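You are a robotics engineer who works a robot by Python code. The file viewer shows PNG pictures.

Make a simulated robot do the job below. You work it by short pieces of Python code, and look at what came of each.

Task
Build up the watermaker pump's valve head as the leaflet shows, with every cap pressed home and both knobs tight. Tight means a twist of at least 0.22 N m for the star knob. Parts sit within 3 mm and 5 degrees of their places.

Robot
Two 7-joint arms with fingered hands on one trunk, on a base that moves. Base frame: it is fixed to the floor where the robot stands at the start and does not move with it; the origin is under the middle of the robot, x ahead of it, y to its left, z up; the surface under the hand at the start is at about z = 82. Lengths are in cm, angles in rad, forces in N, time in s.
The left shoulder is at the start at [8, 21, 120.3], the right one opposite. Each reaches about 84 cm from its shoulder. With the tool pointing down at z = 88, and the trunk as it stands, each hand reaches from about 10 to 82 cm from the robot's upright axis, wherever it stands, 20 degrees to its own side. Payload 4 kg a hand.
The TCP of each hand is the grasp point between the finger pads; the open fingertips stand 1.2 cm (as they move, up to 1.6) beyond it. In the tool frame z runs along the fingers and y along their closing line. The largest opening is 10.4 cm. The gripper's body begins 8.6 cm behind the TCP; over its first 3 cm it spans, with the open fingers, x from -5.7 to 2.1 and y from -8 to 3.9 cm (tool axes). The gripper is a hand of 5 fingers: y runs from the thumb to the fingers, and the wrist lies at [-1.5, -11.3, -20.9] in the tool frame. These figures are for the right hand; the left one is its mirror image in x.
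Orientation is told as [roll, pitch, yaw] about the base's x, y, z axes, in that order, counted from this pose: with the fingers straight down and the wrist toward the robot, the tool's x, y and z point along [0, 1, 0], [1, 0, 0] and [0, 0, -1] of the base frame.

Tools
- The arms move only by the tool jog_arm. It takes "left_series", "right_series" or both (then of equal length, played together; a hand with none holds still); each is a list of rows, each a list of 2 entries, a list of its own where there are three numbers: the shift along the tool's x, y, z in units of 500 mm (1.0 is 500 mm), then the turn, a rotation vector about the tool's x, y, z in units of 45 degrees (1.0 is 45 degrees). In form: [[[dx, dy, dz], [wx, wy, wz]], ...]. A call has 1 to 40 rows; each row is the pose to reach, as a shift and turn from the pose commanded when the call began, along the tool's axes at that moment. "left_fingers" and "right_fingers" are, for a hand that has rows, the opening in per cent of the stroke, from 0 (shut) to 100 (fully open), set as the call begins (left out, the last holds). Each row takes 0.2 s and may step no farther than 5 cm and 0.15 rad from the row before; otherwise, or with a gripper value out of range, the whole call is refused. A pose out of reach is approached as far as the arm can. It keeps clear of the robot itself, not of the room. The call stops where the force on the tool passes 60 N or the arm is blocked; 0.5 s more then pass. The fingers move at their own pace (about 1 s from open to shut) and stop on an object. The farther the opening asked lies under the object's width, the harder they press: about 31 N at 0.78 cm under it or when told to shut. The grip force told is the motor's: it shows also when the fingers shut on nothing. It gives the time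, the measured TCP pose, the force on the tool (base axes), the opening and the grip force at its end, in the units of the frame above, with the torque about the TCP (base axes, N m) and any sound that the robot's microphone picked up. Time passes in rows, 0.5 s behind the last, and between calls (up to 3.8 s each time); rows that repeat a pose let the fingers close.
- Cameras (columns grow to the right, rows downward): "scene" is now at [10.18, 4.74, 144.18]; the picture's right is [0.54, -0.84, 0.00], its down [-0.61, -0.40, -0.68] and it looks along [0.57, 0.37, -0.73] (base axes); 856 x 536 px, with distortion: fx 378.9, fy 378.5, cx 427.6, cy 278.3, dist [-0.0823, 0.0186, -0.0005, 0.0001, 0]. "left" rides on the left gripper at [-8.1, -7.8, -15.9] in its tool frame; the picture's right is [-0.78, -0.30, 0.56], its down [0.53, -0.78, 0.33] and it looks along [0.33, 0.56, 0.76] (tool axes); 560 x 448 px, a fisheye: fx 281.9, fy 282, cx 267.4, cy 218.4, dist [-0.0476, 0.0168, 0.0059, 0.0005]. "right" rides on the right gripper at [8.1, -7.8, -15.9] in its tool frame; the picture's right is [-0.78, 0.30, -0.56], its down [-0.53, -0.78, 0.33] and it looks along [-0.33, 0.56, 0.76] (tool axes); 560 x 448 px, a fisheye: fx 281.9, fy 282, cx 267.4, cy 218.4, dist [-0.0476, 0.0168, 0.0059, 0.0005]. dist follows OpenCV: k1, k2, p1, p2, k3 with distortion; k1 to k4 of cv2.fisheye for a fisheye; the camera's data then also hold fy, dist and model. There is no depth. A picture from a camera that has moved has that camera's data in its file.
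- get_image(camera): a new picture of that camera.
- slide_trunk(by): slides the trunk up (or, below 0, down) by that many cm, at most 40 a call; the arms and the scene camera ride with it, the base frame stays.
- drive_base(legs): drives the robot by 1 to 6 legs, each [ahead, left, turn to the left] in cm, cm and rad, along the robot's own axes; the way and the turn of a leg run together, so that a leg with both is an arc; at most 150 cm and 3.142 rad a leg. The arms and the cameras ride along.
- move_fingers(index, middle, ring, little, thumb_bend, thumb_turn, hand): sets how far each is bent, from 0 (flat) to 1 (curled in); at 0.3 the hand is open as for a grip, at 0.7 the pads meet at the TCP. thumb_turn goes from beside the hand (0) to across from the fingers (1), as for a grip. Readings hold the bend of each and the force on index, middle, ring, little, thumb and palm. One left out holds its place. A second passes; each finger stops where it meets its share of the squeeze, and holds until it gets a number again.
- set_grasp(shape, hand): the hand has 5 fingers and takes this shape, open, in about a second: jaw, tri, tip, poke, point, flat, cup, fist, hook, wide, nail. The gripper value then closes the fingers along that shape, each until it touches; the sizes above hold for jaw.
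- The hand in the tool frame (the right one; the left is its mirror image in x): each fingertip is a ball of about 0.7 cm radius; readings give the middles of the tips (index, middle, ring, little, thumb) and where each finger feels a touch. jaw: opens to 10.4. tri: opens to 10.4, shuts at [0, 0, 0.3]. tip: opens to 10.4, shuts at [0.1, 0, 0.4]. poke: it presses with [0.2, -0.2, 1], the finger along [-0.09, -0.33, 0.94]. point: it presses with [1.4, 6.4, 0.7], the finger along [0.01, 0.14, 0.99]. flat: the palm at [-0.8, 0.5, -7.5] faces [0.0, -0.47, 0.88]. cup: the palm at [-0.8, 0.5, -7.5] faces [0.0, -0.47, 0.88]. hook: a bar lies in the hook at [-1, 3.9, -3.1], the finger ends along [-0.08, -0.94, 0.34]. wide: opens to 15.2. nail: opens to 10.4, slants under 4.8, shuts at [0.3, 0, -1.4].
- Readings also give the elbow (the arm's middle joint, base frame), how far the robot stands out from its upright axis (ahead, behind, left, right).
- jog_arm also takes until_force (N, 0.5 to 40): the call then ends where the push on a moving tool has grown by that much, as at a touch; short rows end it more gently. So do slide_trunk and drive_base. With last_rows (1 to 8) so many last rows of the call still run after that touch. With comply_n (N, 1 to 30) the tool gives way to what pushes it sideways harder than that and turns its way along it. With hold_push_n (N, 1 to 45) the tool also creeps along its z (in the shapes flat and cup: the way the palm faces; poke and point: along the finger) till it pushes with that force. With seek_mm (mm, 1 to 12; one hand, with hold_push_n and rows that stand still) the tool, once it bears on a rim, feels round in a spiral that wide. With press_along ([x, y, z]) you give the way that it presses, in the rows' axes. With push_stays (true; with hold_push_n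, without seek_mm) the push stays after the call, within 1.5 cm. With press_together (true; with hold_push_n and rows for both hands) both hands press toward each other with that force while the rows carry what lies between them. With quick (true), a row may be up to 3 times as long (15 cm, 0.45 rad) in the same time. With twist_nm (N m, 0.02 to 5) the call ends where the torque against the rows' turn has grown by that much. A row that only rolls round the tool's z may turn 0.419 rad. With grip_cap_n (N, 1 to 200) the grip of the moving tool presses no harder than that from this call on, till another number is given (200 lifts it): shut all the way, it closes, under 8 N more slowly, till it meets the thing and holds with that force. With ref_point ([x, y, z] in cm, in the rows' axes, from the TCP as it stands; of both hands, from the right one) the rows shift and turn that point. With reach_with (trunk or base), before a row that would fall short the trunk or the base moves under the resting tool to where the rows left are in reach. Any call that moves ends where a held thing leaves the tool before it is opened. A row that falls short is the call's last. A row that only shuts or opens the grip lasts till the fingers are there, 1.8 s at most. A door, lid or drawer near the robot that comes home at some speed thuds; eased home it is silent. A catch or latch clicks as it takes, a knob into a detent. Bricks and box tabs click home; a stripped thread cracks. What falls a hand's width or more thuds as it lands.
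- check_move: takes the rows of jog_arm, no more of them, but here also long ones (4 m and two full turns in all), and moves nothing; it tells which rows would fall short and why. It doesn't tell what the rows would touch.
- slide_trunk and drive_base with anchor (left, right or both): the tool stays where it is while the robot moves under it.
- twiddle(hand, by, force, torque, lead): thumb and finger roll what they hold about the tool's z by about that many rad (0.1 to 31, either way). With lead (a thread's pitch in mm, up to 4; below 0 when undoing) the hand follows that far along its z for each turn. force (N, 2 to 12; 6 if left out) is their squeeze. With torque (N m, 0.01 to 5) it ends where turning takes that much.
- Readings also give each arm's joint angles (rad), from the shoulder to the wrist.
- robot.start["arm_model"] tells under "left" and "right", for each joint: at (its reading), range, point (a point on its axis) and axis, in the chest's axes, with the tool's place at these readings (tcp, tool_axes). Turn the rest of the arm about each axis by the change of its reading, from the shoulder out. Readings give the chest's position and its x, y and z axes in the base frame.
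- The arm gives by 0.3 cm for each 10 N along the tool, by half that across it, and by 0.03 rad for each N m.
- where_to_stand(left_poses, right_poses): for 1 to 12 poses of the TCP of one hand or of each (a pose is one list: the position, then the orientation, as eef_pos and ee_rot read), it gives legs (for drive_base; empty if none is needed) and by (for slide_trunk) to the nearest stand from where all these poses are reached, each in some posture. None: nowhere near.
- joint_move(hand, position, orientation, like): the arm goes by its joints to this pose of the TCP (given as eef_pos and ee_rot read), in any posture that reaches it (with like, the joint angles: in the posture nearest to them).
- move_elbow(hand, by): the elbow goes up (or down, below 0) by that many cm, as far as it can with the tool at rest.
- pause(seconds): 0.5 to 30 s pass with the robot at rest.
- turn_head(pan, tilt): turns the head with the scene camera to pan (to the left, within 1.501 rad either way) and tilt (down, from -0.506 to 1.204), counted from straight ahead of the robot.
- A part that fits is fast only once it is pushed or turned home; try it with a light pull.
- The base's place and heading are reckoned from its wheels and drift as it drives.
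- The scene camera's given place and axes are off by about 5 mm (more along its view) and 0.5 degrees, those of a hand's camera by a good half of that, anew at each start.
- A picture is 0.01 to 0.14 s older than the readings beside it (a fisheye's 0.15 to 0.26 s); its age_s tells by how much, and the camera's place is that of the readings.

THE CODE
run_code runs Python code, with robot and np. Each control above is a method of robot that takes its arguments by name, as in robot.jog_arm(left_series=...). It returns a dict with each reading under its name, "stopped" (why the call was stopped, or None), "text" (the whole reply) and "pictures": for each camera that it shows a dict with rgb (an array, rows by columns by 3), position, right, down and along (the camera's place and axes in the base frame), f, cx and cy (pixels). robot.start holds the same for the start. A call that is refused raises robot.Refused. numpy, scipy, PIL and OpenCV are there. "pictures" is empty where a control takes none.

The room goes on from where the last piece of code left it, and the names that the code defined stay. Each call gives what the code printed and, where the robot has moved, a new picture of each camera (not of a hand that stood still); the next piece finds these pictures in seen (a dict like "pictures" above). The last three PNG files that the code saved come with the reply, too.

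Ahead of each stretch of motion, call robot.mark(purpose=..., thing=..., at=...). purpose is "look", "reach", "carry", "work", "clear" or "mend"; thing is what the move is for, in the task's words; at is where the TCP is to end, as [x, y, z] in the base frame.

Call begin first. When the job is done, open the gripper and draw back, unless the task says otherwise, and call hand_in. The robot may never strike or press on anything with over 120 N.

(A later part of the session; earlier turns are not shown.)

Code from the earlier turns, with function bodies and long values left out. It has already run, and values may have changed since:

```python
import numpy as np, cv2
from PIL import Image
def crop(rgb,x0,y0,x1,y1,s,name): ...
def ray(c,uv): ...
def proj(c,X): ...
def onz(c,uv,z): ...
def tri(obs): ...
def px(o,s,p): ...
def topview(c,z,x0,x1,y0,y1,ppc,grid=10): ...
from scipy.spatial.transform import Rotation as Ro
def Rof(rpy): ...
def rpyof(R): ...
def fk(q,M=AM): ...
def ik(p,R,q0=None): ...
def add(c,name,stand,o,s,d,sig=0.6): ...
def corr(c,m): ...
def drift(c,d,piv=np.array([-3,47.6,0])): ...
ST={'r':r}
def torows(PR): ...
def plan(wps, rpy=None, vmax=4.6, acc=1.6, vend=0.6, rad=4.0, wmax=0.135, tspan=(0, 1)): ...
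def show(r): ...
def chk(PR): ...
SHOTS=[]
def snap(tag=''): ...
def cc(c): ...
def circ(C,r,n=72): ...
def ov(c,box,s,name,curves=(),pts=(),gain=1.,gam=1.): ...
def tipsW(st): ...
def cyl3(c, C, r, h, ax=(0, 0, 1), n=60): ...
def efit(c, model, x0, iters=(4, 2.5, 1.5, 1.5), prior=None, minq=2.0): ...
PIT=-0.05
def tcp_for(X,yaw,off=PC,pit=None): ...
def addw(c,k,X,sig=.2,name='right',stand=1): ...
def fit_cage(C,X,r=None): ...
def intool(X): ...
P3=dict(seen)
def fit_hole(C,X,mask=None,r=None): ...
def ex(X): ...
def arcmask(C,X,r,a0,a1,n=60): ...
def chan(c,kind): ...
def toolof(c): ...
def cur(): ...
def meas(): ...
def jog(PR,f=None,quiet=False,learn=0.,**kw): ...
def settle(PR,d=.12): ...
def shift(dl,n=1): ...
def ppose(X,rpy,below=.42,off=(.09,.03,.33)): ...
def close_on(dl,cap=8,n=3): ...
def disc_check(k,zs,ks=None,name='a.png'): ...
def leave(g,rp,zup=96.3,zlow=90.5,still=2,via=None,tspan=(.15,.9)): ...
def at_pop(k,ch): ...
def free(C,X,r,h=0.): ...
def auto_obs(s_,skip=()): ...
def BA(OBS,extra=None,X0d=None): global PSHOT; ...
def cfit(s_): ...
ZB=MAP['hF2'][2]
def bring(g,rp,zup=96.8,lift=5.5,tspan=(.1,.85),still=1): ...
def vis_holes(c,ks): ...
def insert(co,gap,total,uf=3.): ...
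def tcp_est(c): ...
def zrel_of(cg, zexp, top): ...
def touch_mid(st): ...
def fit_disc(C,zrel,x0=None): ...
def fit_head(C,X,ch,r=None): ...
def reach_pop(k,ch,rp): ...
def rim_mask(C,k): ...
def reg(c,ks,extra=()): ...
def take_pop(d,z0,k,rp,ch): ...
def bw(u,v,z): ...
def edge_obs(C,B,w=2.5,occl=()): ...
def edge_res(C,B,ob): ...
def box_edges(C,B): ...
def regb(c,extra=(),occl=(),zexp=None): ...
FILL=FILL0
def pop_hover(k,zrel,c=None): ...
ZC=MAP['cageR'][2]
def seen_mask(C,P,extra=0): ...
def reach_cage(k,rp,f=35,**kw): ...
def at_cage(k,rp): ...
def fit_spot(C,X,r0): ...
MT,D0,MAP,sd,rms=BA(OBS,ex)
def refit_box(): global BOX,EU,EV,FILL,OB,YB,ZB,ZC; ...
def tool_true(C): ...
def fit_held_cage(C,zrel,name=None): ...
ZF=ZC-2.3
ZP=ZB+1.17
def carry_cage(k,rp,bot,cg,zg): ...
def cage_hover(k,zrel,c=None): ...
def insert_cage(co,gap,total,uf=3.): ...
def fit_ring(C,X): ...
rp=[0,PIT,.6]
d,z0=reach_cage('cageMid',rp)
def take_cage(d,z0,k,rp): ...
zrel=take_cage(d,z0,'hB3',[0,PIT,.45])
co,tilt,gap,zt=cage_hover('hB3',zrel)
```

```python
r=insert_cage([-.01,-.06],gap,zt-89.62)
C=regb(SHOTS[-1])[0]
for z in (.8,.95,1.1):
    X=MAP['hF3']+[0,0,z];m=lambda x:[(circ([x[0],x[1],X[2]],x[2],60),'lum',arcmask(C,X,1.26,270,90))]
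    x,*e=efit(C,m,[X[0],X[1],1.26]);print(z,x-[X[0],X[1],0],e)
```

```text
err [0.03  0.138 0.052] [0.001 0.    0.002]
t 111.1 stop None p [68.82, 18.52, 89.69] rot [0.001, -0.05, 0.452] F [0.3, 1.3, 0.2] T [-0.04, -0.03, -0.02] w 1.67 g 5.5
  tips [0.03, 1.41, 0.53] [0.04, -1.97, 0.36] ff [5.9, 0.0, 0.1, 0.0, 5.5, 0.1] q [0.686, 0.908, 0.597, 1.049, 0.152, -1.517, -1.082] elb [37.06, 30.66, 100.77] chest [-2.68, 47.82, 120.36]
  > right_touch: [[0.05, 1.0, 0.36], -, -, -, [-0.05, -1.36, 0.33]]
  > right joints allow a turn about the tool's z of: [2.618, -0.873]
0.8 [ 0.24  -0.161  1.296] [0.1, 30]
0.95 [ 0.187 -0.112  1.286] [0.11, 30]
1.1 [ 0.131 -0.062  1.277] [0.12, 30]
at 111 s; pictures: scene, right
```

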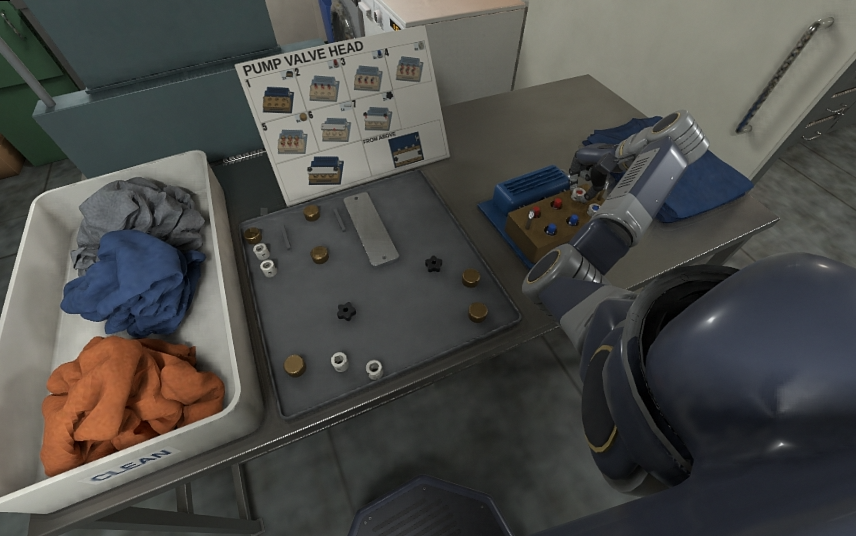

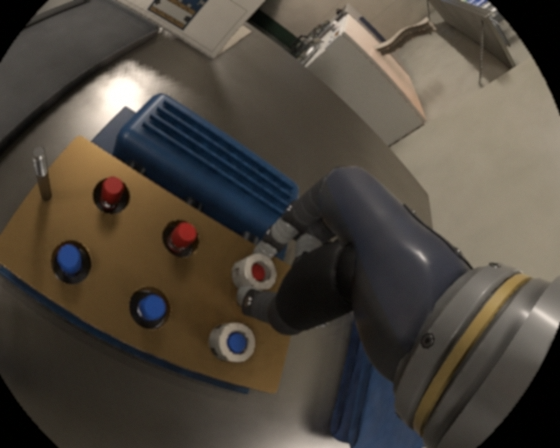

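```python
c=snap('cage in hB3')
def cage_height(C,k,z0=1.2):
    H=MAP[k]
    m=lambda x:[(cyl3(C,[H[0]+x[0],H[1]+x[1],ZB+x[2]],1.265,max(x[2],.1)),'B',None)]
    x,*e=efit(C,m,[0,0,z0],iters=(3,2,1.5),prior=lambda x:x[:2]/.05*.5);return x,e,m(x)[0][0]
ims=[]
for s_ in SHOTS[-2:]:
    C=regb(s_)[0];x,e,cv=cage_height(C,'hF3');print(x,e)
    for z in (1.1,1.3):print('head',z,fit_head(C,MAP['hF3']+[0,0,z],'blue',.69)[0]-MAP['hF3'],fit_head(C,MAP['hF2']+[0,0,z],'blue',.69)[0]-MAP['hF2'])
    u=proj(C,MAP['hF3']+[0,0,.6]);ims.append(ov(C,(u[0]-32,u[1]-32,u[0]+32,u[1]+32),9,None,curves=[cv],gam=.7))
Image.fromarray(np.hstack(ims)).save('a.png')
crop(SHOTS[20]['rgb'],175,0,470,175,4,'b.png')
```

```text
[ 0.176 -0.094  1.018] [0.12, 55]
head 1.1 [-0.004 -0.03   1.1  ] [-0.064  0.005  1.1  ]
head 1.3 [-0.075  0.051  1.3  ] [-0.11   0.025  1.3  ]
[ 0.107 -0.039  1.209] [0.12, 51]
head 1.1 [ 0.1   -0.209  1.1  ] [-0.04   0.011  1.1  ]
head 1.3 [ 0.024 -0.135  1.3  ] [-0.088  0.036  1.3  ]
at 111 s; pictures: a.png, b.png
```

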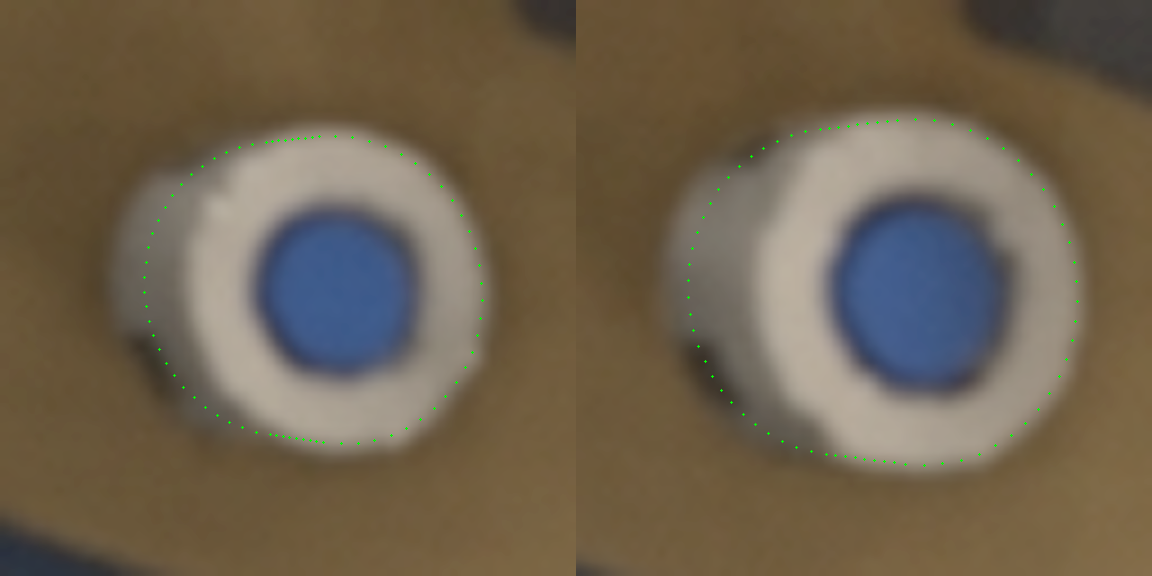

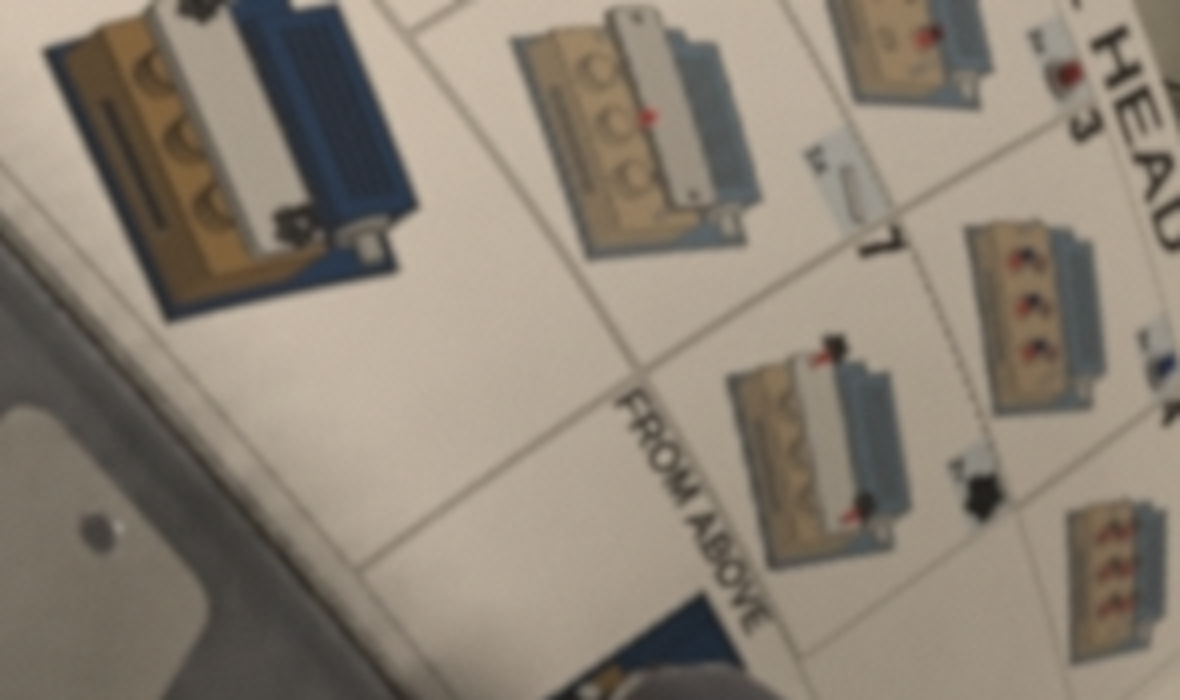

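```python
A=np.array([23.1,72.6,0]);B=np.array([42.0,32.8,0])
def line(A,B,z,n=120): return np.linspace(A,B,n)+[0,0,z]
ims=[]
print([(i,s['tag']) for i,s in enumerate(SHOTS)][28:])
for i,box in((16,(0,220,260,420)),(33,(0,190,260,390))):
    C=cc(SHOTS[i]);ims.append(ov(C,box,3,None,curves=[line(A,B,83.0)],gam=.7))
Image.fromarray(np.vstack(ims)).save('a.png')
ov(corr(P3['scene'],MT['scene']),(260,330,440,430),7,'b.png',curves=[line(A,B,83.0)],gam=.7);
print(MAP['trayc'],MAP['trayc2'],MAP['cageN'],MAP['cageA'],MAP['capL'])
```

```text
[(28, 'hover hF1'), (29, 'at cageR'), (30, 'at cageR'), (31, 'grip cageR'), (32, 'cage over hF3'), (33, 'at cageMid'), (34, 'grip cage'), (35, 'cage over hB3'), (36, 'cage in hB3')]
[41.954 32.842 82.864] [23.121 72.555 82.752] [31.428 58.297 84.776] [32.651 64.225 84.777] [31.908 71.777 84.121]
at 111 s; pictures: a.png, b.png
```

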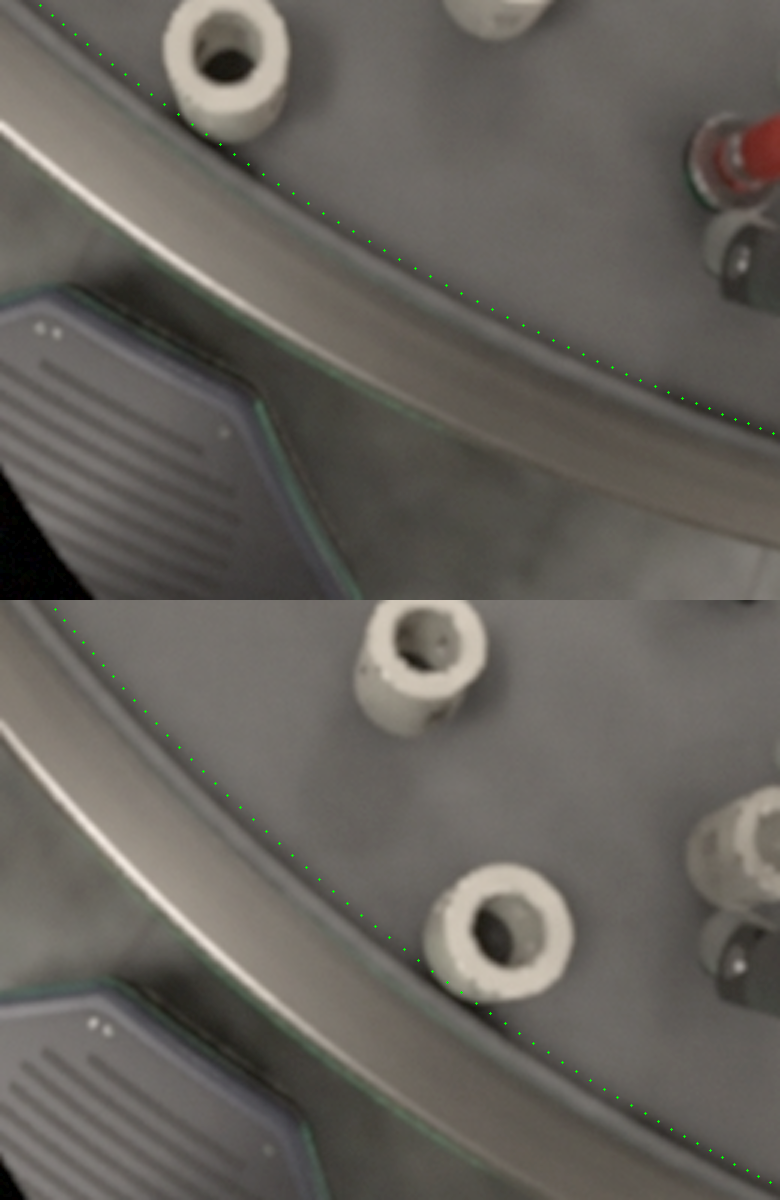

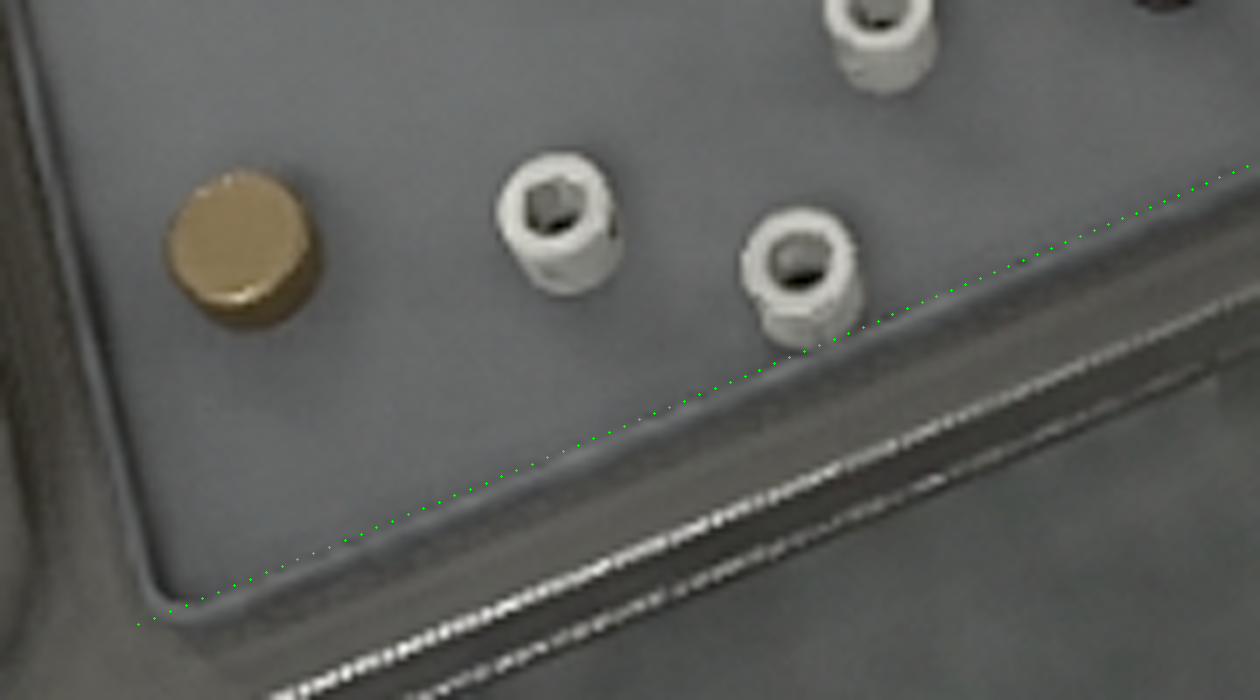

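```python
OFFC=(.03,-.17,.35)
def reach_cage(k,rp,f=36,below=.45,up=.08,**kw):
    g=ppose(MAP[k],rp,below=below,off=OFFC)+[0,0,up]
    robot.mark(purpose='reach',thing='cage',at=list(g))
    PR=leave(g,rp,**kw);PR=PR+[PR[-1]]*2;t=robot.check_move(right_series=torows(PR))['text']
    assert 'every row is in reach' in t,t
    jog(PR,f=f,learn=.15);return at_cage(k,rp,below)
def at_cage(k,rp,below=.45):
    c=snap('at '+k);C=cc(c);now=tcp_est(c);C['position']=C['position']+now-toolof(c)[0]
    X,a,e=fit_ring(C,MAP[k]);print(X,a,e,MAP[k])
    ov(C,(200,215,310,325),6,'a.png',curves=[circ(X,a),cyl3(C,X,1.265,2.3)],gam=.7)
    d=ppose(X,rp,below=below,off=OFFC)-now;print('move',d);return d,now[2]+d[2]
FILL['hB3']='cage'
rp=[0,PIT,.85]
d,z0=reach_cage('cageN',rp,below=.38,up=.1,tspan=(.15,.95))
```

```text
err [ 0.009  0.058 -0.004] [ 0.003  0.    -0.003]
t 116.9 stop None p [31.56, 58.45, 84.85] rot [0.002, -0.052, 0.847] F [-0.3, 0.7, -0.2] T [-0.01, -0.01, -0.02] w 3.78 g 0.1
  tips [-0.05, 2.57, 0.39] [-0.03, -2.63, 0.35] ff [0.0, 0.1, 0.0, 0.0, 0.1, 0.1] q [-0.56, -0.244, 0.084, 2.215, -0.082, -1.279, 0.15] elb [10.2, 25.3, 91.55] chest [-2.84, 47.99, 120.31]
  > left_mean force: [0.03, 0.17, 0.24]
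  > right_mean force: [0.05, 0.06, 0.0]
  > right joints allow a turn about the tool's z of: [1.222, -1.396]
[31.424 58.324 84.776] 0.785 [0.17, 116] [31.428 58.297 84.776]
move [ 0.027 -0.109 -0.096]
at 117 s; pictures: scene, right, a.png
```

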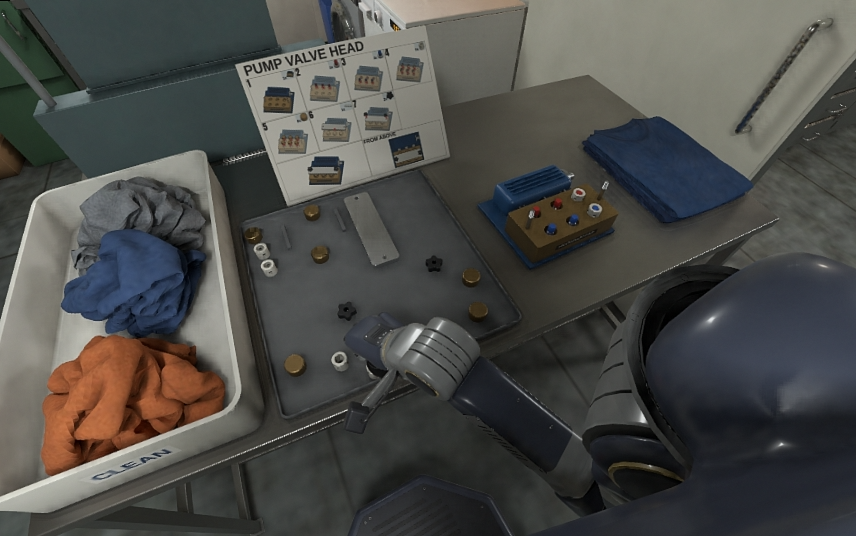

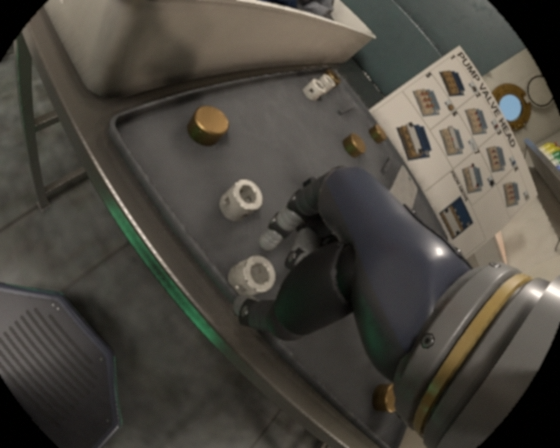

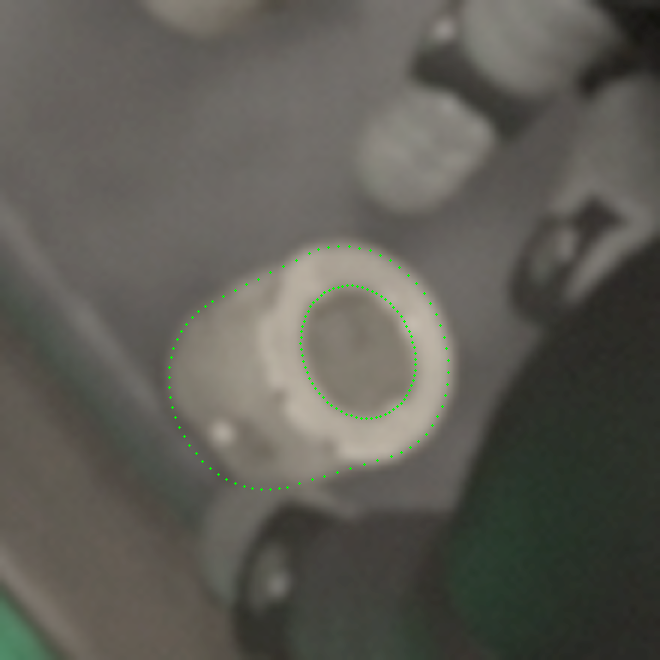

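```python
def carry_cage(k,rp,bot,cg,zg):
    pt,Rt=toolof(cg);off=(Rof(rp)@Rt.T@(bot-pt))[:2];assert np.linalg.norm(off)<.55
    g=np.r_[MAP[k][:2]-off,zg+ZP-ZF+.55]
    robot.mark(purpose='carry',thing='cage',at=[g[0],g[1],89.7])
    PR=bring(g,rp,still=2);t=robot.check_move(right_series=torows(PR))['text'];assert 'every row is in reach' in t,t
    jog(PR,learn=.15)
zrel=take_cage(d,z0,'hB2',[0,PIT,.3])
co,tilt,gap,zt=cage_hover('hB2',zrel)
```

```text
err [0.018 0.128 0.064] [ 0.002  0.    -0.002]
t 117.9 stop None p [31.6, 58.44, 84.82] rot [0.002, -0.052, 0.847] F [-0.5, -0.2, 0.4] T [-0.01, 0.02, 0.03] w 2.24 g 0.0
  tips [0.08, 1.43, 0.38] [0.07, -2.49, 0.29] ff [0.0, 0.0, 0.0, 0.0, 0.4, 0.0] q [-0.559, -0.246, 0.087, 2.213, -0.079, -1.276, 0.145] elb [9.78, 25.47, 91.68] chest [-2.84, 47.99, 120.31]
  > left_mean force: [0.49, 0.11, 0.06]
  > right_mean force: [-0.28, -0.27, 0.25]
  > right_touch: [-, -, -, -, [-0.02, -2.28, 0.98]]
  > right joints allow a turn about the tool's z of: [1.222, -1.396]
tcp z [84.84 84.82 84.75]
Traceback (most recent call last):
  File "code69", line 8, in <module>
    zrel=take_cage(d,z0,'hB2',[0,PIT,.3])
  File "code64", line 4, in take_cage
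    top,bot,e=fit_held_cage(cc(cg),zrel,'b.png');print(top-bot,e)
              ~~~~~~~~~~~~~^^^^^^^^^^^^^^^^^^^^^
  File "code60", line 7, in fit_held_cage
    p,R=tool_true(C);X=p+R@touch_mid(C['st']);X[2]=C['position'][2]-zrel
                           ~~~~~~~~~^^^^^^^^^
  File "code46", line 3, in touch_mid
    t=st.get('right_touch');return (np.array(t[0])+np.array(t[4]))/2
                                    ~~~~~~~~~~~~~~^~~~~~~~~~~~~~~
TypeError: unsupported operand type(s) for +: 'NoneType' and 'float'
at 118 s; pictures: scene, right
```

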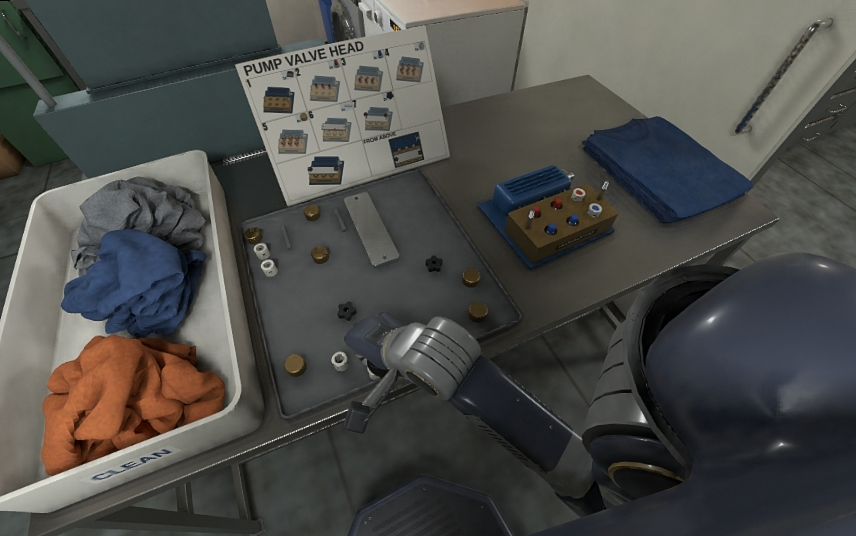

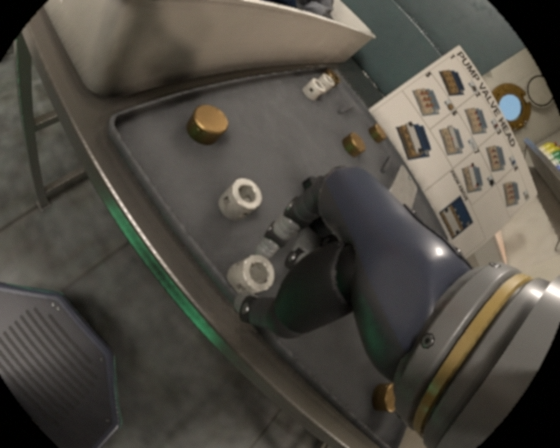

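```python
robot.mark(purpose='mend',thing='cage',at=[31.55,58.4,84.95])
z1=np.mean([84.84,84.82,84.75])+.13
r=close_on(np.array([-.06,-.07,.13]),cap=6,n=3)
cg=snap('grip cage');zrel,zg=zrel_of(cg,z1,ZC)
top,bot,e=fit_held_cage(cc(cg),zrel,'b.png');print(top,top-bot,e)
```

```text
err [ 0.018  0.058 -0.026] [ 0.001 -0.001 -0.003]
t 119.0 stop None p [31.54, 58.3, 84.86] rot [0.0, -0.052, 0.847] F [0.3, -0.8, 0.5] T [0.02, -0.01, 0.02] w 1.81 g 6.1
  tips [0.05, 1.17, 0.38] [0.0, -2.34, 0.26] ff [6.4, 0.1, 0.0, 0.0, 6.6, 0.1] q [-0.559, -0.248, 0.086, 2.217, -0.079, -1.278, 0.147] elb [10.01, 25.07, 91.62] chest [-2.84, 47.99, 120.31]
  > left_mean force: [-0.18, -0.11, 0.08]
  > right_mean force: [-0.02, 0.18, 0.06]
  > right_touch: [[0.11, 0.62, 0.4], -, -, -, [-0.06, -1.79, 0.36]]
  > right joints allow a turn about the tool's z of: [1.222, -1.396]
tcp z [84.99 84.86 84.93]
[31.145 58.093 84.839] [-0.083 -0.021  2.3  ] [0.16, 99]
at 119 s; pictures: scene, right, b.png
```

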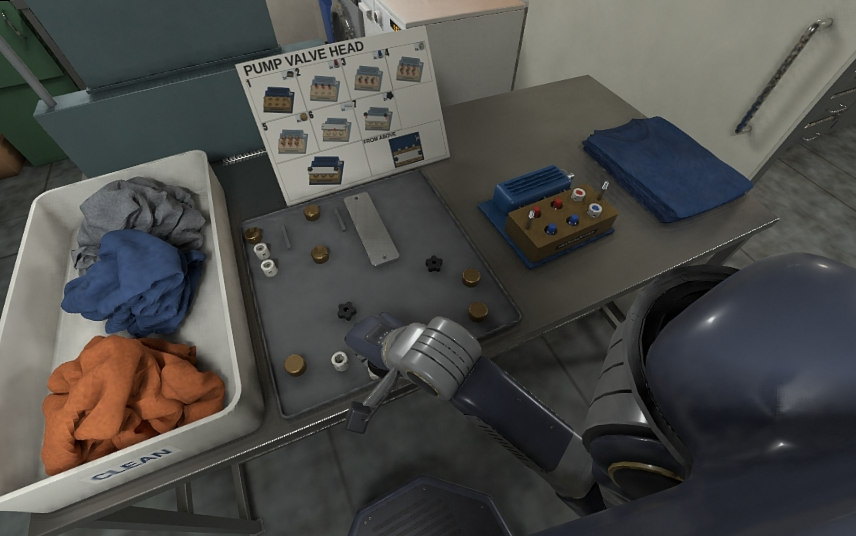

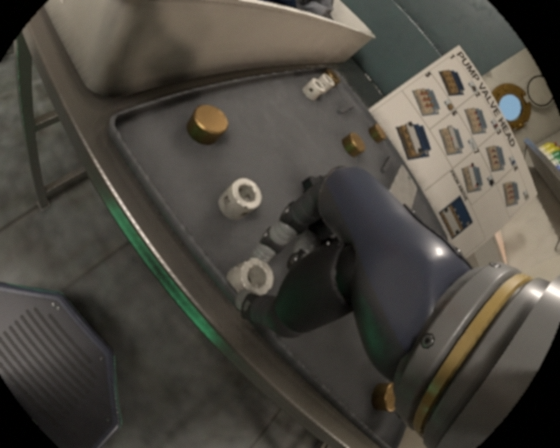

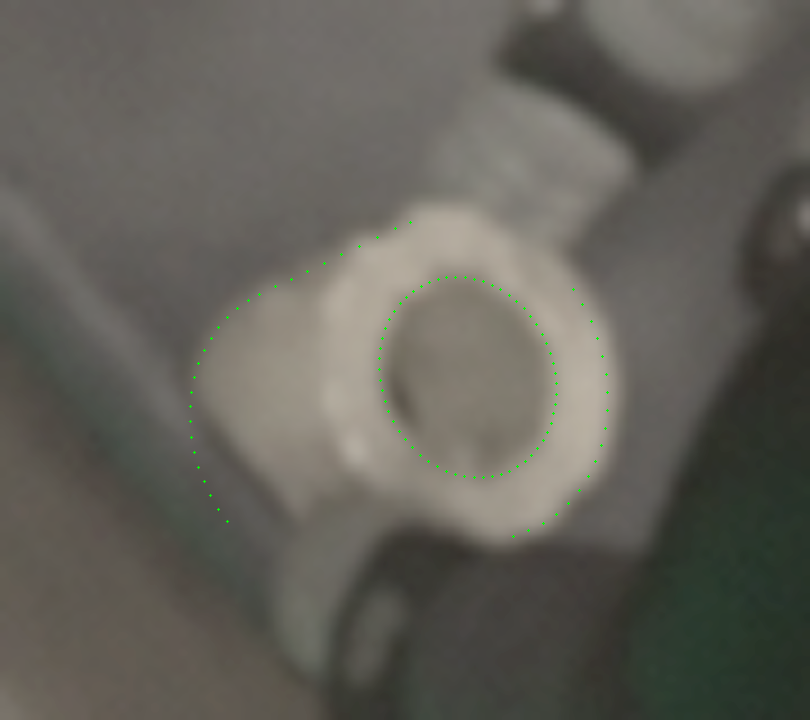

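```python
def carry_cage(k,rp,bot,cg,zg):
    pt,Rt=toolof(cg);off=(Rof(rp)@Rt.T@(bot-pt))[:2];assert np.linalg.norm(off)<.8
    g=np.r_[MAP[k][:2]-off,zg+ZP-ZF+.55]
    robot.mark(purpose='carry',thing='cage',at=[g[0],g[1],89.7])
    PR=bring(g,rp,still=2);t=robot.check_move(right_series=torows(PR))['text'];assert 'every row is in reach' in t,t
    jog(PR,learn=.15)
carry_cage('hB2',[0,PIT,.3],bot,cg,zg)
co,tilt,gap,zt=cage_hover('hB2',zrel)
```

```text
err [ 0.072 -0.002 -0.082] [-0.002 -0.002  0.001]
t 123.1 stop None p [66.56, 23.55, 92.3] rot [-0.002, -0.051, 0.301] F [0.9, -0.3, -0.9] T [0.03, -0.01, 0.03] w 1.82 g 6.4
  tips [0.11, 1.16, 0.42] [0.0, -2.34, 0.26] ff [5.9, 0.1, 0.0, 0.0, 5.9, 0.0] q [0.48, 0.798, 0.632, 1.375, 0.07, -1.567, -0.838] elb [34.97, 35.53, 98.03] chest [-2.7, 47.87, 120.29]
  > left_mean force: [-0.11, -0.19, -0.04]
  > right_mean force: [-0.06, -0.2, 0.13]
  > right_touch: [[0.07, 0.68, 0.5], -, -, -, [-0.02, -1.69, 0.4]]
  > right joints allow a turn about the tool's z of: [2.793, -1.571]
[ 0.051  0.011 -0.026] ([40, 15, 10, 22], array([-0.1,  0.1, -0.1]), 0.09) tcp [66.489 23.574 92.342]
top [66.084 23.458 92.193] bot [66.143 23.383 89.893] [0.21, 105] corr [-0.068  0.015] tilt [-0.059  0.074] gap 0.5122065326552416
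own [-0.021  0.002  0.   ] [0.08, 16]
at 123 s; pictures: scene, right, a.png
```

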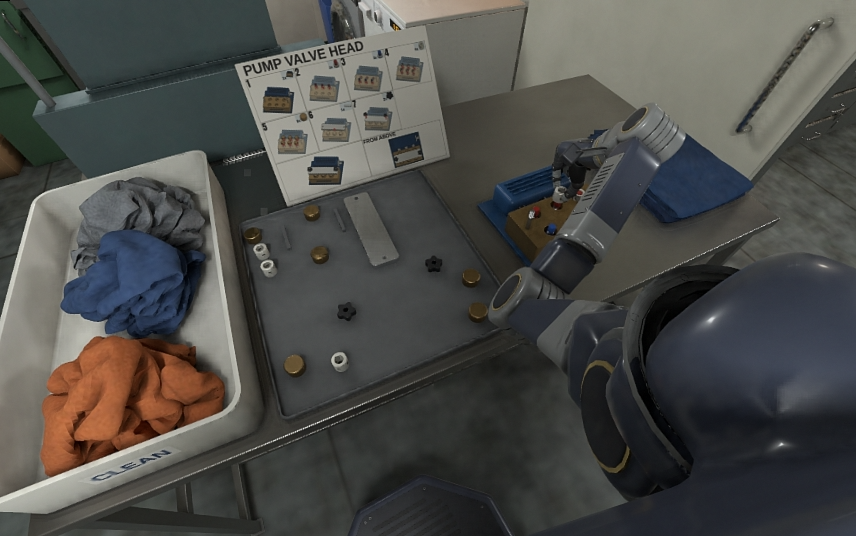

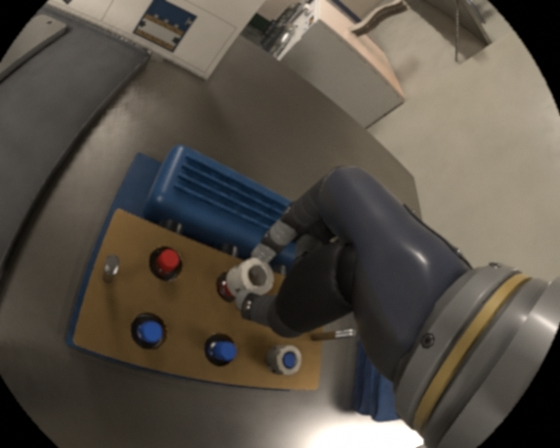

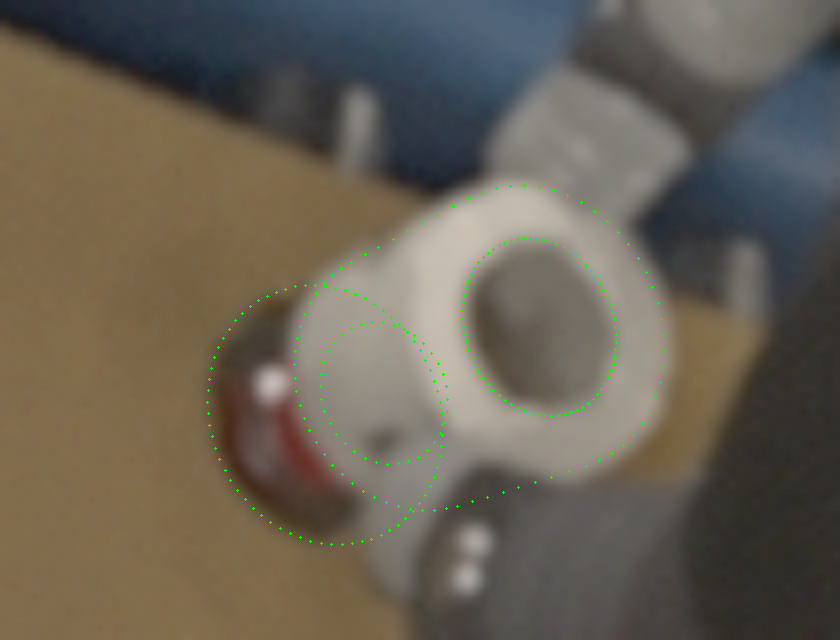

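```python
r=insert_cage([-.068,.005],gap,zt-89.7)
```

```text
t 125.8 stop stopped in row 11 (right hand): the force on the tool changed by as much as was asked; the commanded pose now lies on the row's line, as far along as the tool got p [66.37, 23.57, 90.42] rot [-0.004, -0.051, 0.303] F [1.6, -0.1, -0.3] T [-0.01, -0.02, 0.01] w 1.82 g 5.5
  tips [0.11, 1.16, 0.42] [0.06, -2.32, 0.32] ff [6.5, 0.1, 0.0, 0.0, 6.2, 0.0] q [0.476, 0.759, 0.641, 1.36, 0.089, -1.522, -0.85] elb [34.16, 35.06, 97.29] chest [-2.71, 47.87, 120.29]
  > right_touch: [[0.12, 0.69, 0.38], -, -, -, [0.07, -1.77, 0.26]]
  > right joints allow a turn about the tool's z of: [2.793, -1.571]
  > stopped in row 11 (right hand): the force on the tool changed by as much as was asked; the commanded pose now lies on the row's line, as far along as the tool got
at 126 s; pictures: scene, right
```

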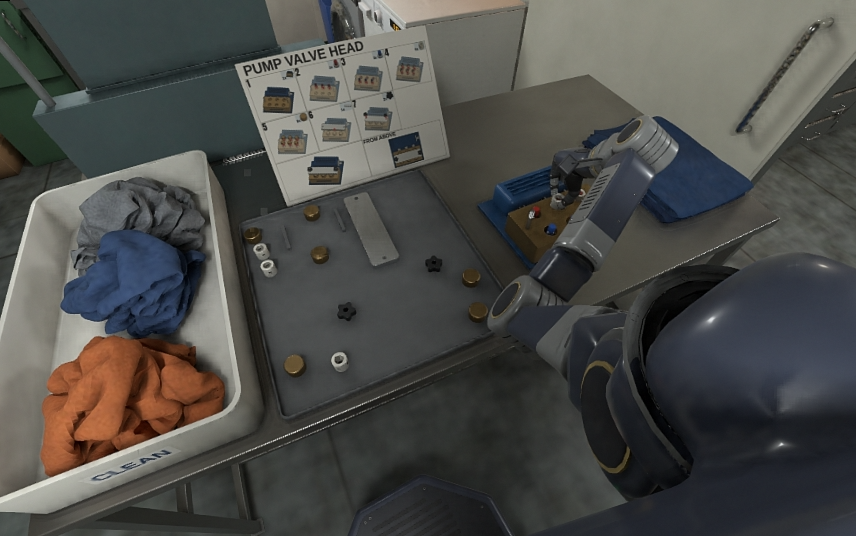

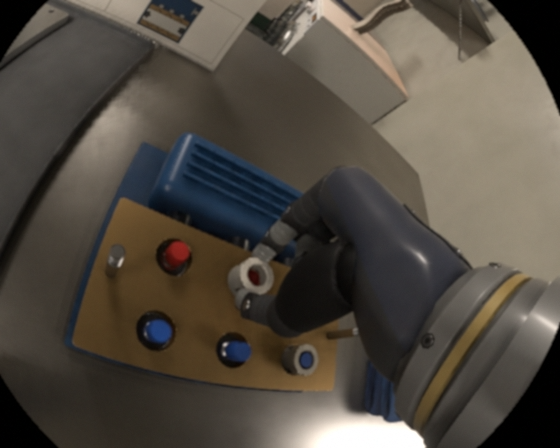

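```python
co,tilt,gap,zt=cage_hover('hB2',zrel)
co,tilt,gap,zt=cage_hover('hB2',zrel-.15,SHOTS[-1])
```

```text
[ 0.073 -0.051  0.001] ([40, 14, 10, 22], array([ 0.1, -0.5, -0.3]), 0.1) tcp [66.408 23.631 90.42 ]
top [66.038 23.547 90.25 ] bot [66.198 23.377 87.95 ] [0.2, 106] corr [-0.123  0.021] tilt [-0.16   0.171] gap -1.4311213279637514
own [-0.315  0.127  0.   ] [0.39, 14]
[ 0.073 -0.051  0.001] ([40, 14, 10, 22], array([ 0.1, -0.5, -0.3]), 0.1) tcp [66.408 23.631 90.42 ]
top [65.946 23.596 90.4  ] bot [66.09  23.417 88.1  ] [0.22, 105] corr [-0.015 -0.019] tilt [-0.144  0.178] gap -1.2811213279637457
own [-0.315  0.127  0.   ] [0.39, 14]
at 126 s; pictures: a.png
```

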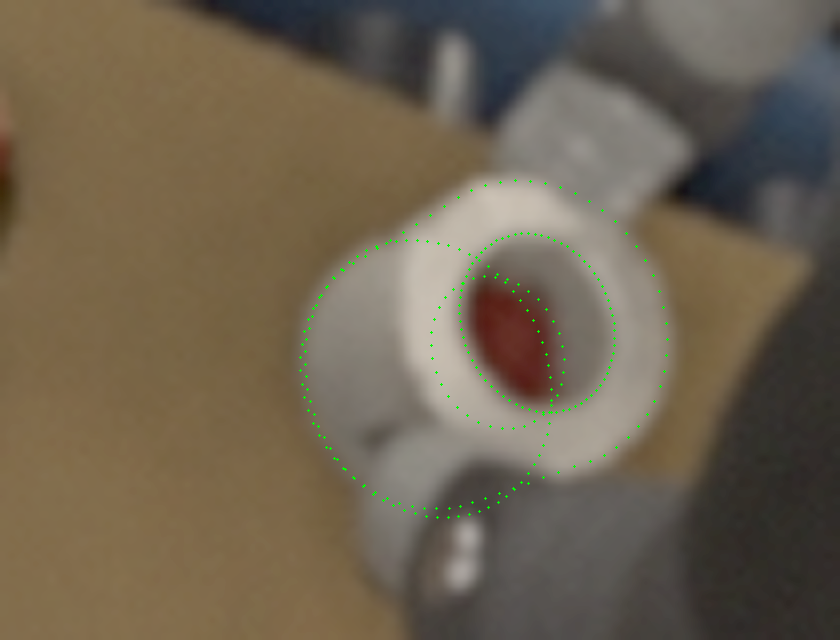

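```python
robot.mark(purpose='mend',thing='cage',at=[66.42,23.5,89.75])
p,R=cur();tl=np.array([-.059,.074]);rv=np.array([tl[1],-tl[0],0])/2.3
Rn=Ro.from_rotvec(rv).as_matrix();b=p+np.array([66.10-66.408,23.475-23.631,-2.45])
q=b+Rn@(p-b)+[-.02,-.075,0];R2=Rn@R;print(q-p)
r=jog([((p+q)/2+[0,0,.05],Ro.from_rotvec(rv/2).as_matrix()@R),(q+[0,0,.05],R2)]+[(q+[0,0,-d],R2) for d in(0,.12,.28,.48,.68)],until_force=3)
if r['stopped']: ST['Rc']=R2
```

```text
[ 0.043 -0.154 -0.005]
err [ 0.097 -0.066 -0.085] [ 0.001 -0.006  0.001]
t 127.7 stop None p [66.51, 23.35, 89.65] rot [0.037, -0.041, 0.3] F [0.2, 0.1, -0.1] T [0.01, -0.01, 0.01] w 1.83 g 5.7
  tips [0.11, 1.16, 0.42] [0.02, -2.3, 0.31] ff [6.6, 0.0, 0.0, 0.0, 5.8, 0.1] q [0.496, 0.773, 0.649, 1.316, 0.098, -1.531, -0.85] elb [34.28, 34.77, 97.52] chest [-2.68, 47.87, 120.29]
  > right_touch: [[0.12, 0.6, 0.43], -, -, -, [-0.01, -1.7, 0.29]]
  > right joints allow a turn about the tool's z of: [2.618, -1.396]
at 128 s; pictures: scene, right
```

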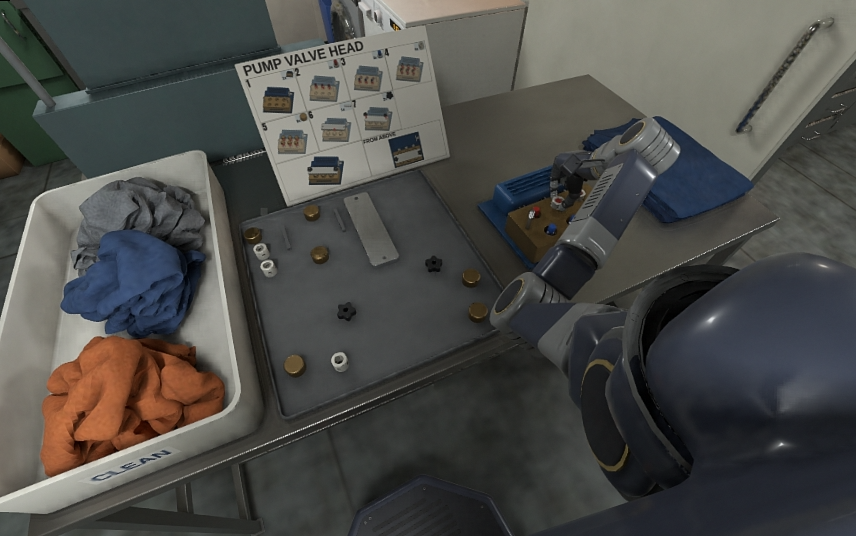

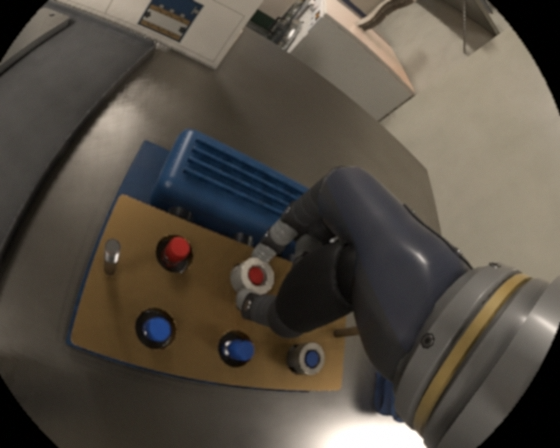

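```python
def leave(g,rp,zup=96.3,zlow=90.5,still=2,via=None,tspan=(.15,.9)):
    p,R=cur();g=np.array(g,float);t=ST['r'].get('right_touch')
    dy=touch_mid(ST['r'])[1]*.7 if t and t[0] and t[4] else 0.
    p1=p+R@[0,dy,0]+[0,0,.05];first=[(p+[0,0,.02],R),(p1,R)][2-still:]
    d=g[:2]-p1[:2];L=np.linalg.norm(d);e=d/L
    k=max((MAP['sLt'][:2]-p1[:2])@e+7,5)
    w=[[p1[0],p1[1],zup]]+([[*(p1[:2]+e*k),zup]] if k<L-6 else [])+(via or [])+[[g[0],g[1],zlow],g]
    keep=ST['pc'];ST['pc']=p1
    try: PR=settle(plan(w,rp,rad=3,tspan=tspan))
    finally: ST['pc']=keep
    return first+PR
FILL['hB2']='cage'
rp=[0,PIT,.8]
d,z0=reach_cage('cageA',rp,f=38)
```

```text
err [0.012 0.117 0.025] [-0.002 -0.002 -0.002]
t 133.3 stop None p [32.79, 64.43, 84.79] rot [-0.003, -0.05, 0.798] F [-0.2, 0.0, 0.2] T [-0.01, 0.0, -0.01] w 3.82 g 0.0
  tips [0.03, 2.74, 0.36] [0.0, -2.74, 0.28] ff [0.0, 0.1, 0.0, 0.0, 0.0, 0.0] q [-0.66, -0.021, 0.075, 2.039, -0.197, -1.349, 0.278] elb [13.49, 31.27, 90.45] chest [-2.78, 47.95, 120.34]
  > left_mean force: [0.18, 0.48, -0.01]
  > right_mean force: [0.03, -0.25, -0.32]
  > right joints allow a turn about the tool's z of: [1.222, -4.014]
[32.638 64.172 84.777] 0.785 [0.11, 121] [32.651 64.225 84.777]
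move [-0.051 -0.134 -0.066]
at 133 s; pictures: scene, right, a.png
```

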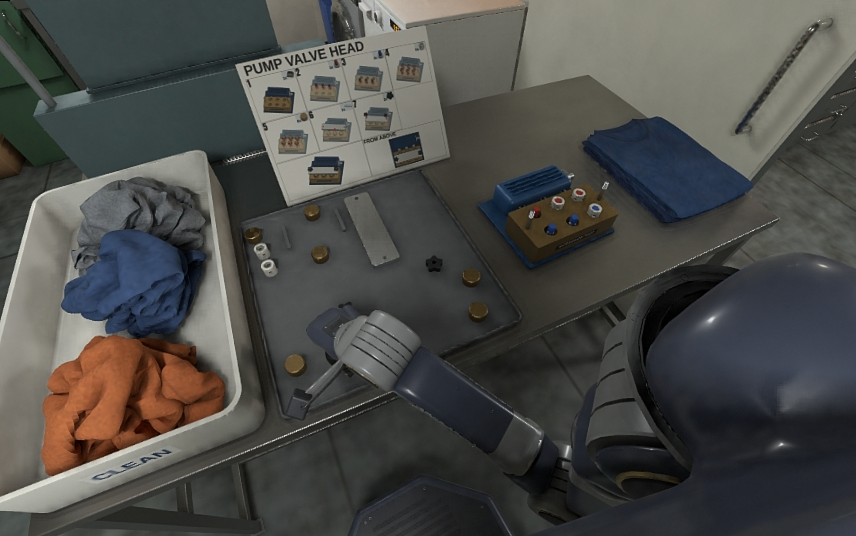

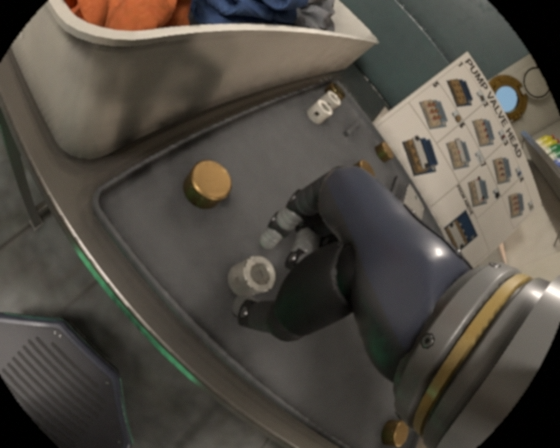

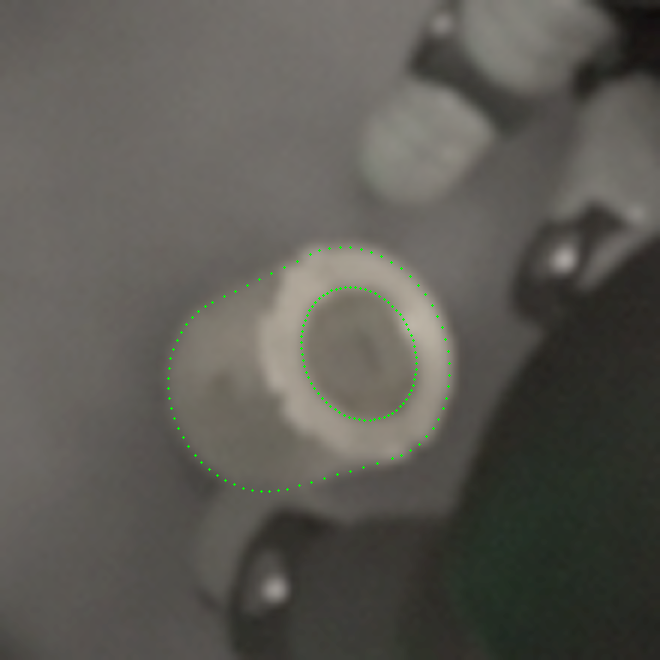

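```python
zrel=take_cage(d,z0,'hF2',[0,PIT,.25])
co,tilt,gap,zt=cage_hover('hF2',zrel)
```

```text
err [ 0.037  0.132 -0.062] [-0.002 -0.002 -0.002]
t 134.4 stop None p [32.77, 64.37, 84.65] rot [-0.003, -0.05, 0.798] F [0.4, 0.3, 0.1] T [0.0, 0.01, -0.01] w 1.83 g 5.8
  tips [0.13, 1.45, 0.38] [0.02, -2.09, 0.32] ff [2.9, 0.0, 0.0, 0.0, 2.8, 0.0] q [-0.66, -0.024, 0.075, 2.042, -0.197, -1.347, 0.279] elb [13.23, 31.23, 90.33] chest [-2.78, 47.96, 120.34]
  > left_mean force: [0.04, -0.17, -0.24]
  > right_mean force: [0.18, 0.12, 0.16]
  > right_touch: [[0.1, 1.0, 0.35], -, -, -, [-0.13, -1.53, 0.34]]
  > right joints allow a turn about the tool's z of: [1.222, -4.189]
tcp z [84.75 84.65 84.68]
[0.035 0.002 2.3  ] [0.24, 105]
err [ 0.091  0.059 -0.1  ] [0.002 0.001 0.003]
t 138.5 stop None p [61.79, 21.07, 92.05] rot [0.002, -0.049, 0.253] F [0.2, 0.3, 0.5] T [0.01, 0.02, 0.01] w 1.75 g 5.8
  tips [-0.02, 1.39, 0.46] [-0.05, -2.06, 0.25] ff [5.8, 0.0, 0.0, 0.0, 5.8, 0.0] q [0.485, 0.709, 0.698, 1.545, 0.094, -1.655, -0.867] elb [33.07, 35.12, 96.31] chest [-2.71, 47.79, 120.39]
  > left_mean force: [-0.1, 0.32, -0.51]
  > right_mean force: [0.4, -0.53, 0.19]
  > right_touch: [[0.14, 1.0, 0.42], -, -, -, [-0.09, -1.45, 0.28]]
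  > right joints allow a turn about the tool's z of: [3.491, -2.094]
[ 0.017 -0.028 -0.044] ([20, 12, 0, 22], array([-0.2,  0.7, -0.5]), 0.1) tcp [61.714 21.067 92.026]
top [61.468 21.039 92.128] bot [61.524 21.041 89.828] [0.13, 104] corr [-0.058 -0.072] tilt [-0.056 -0.001] gap 0.44711830073305237
own [-0.016 -0.009  0.   ] [0.08, 17]
at 139 s; pictures: scene, right, b.png, a.png
```

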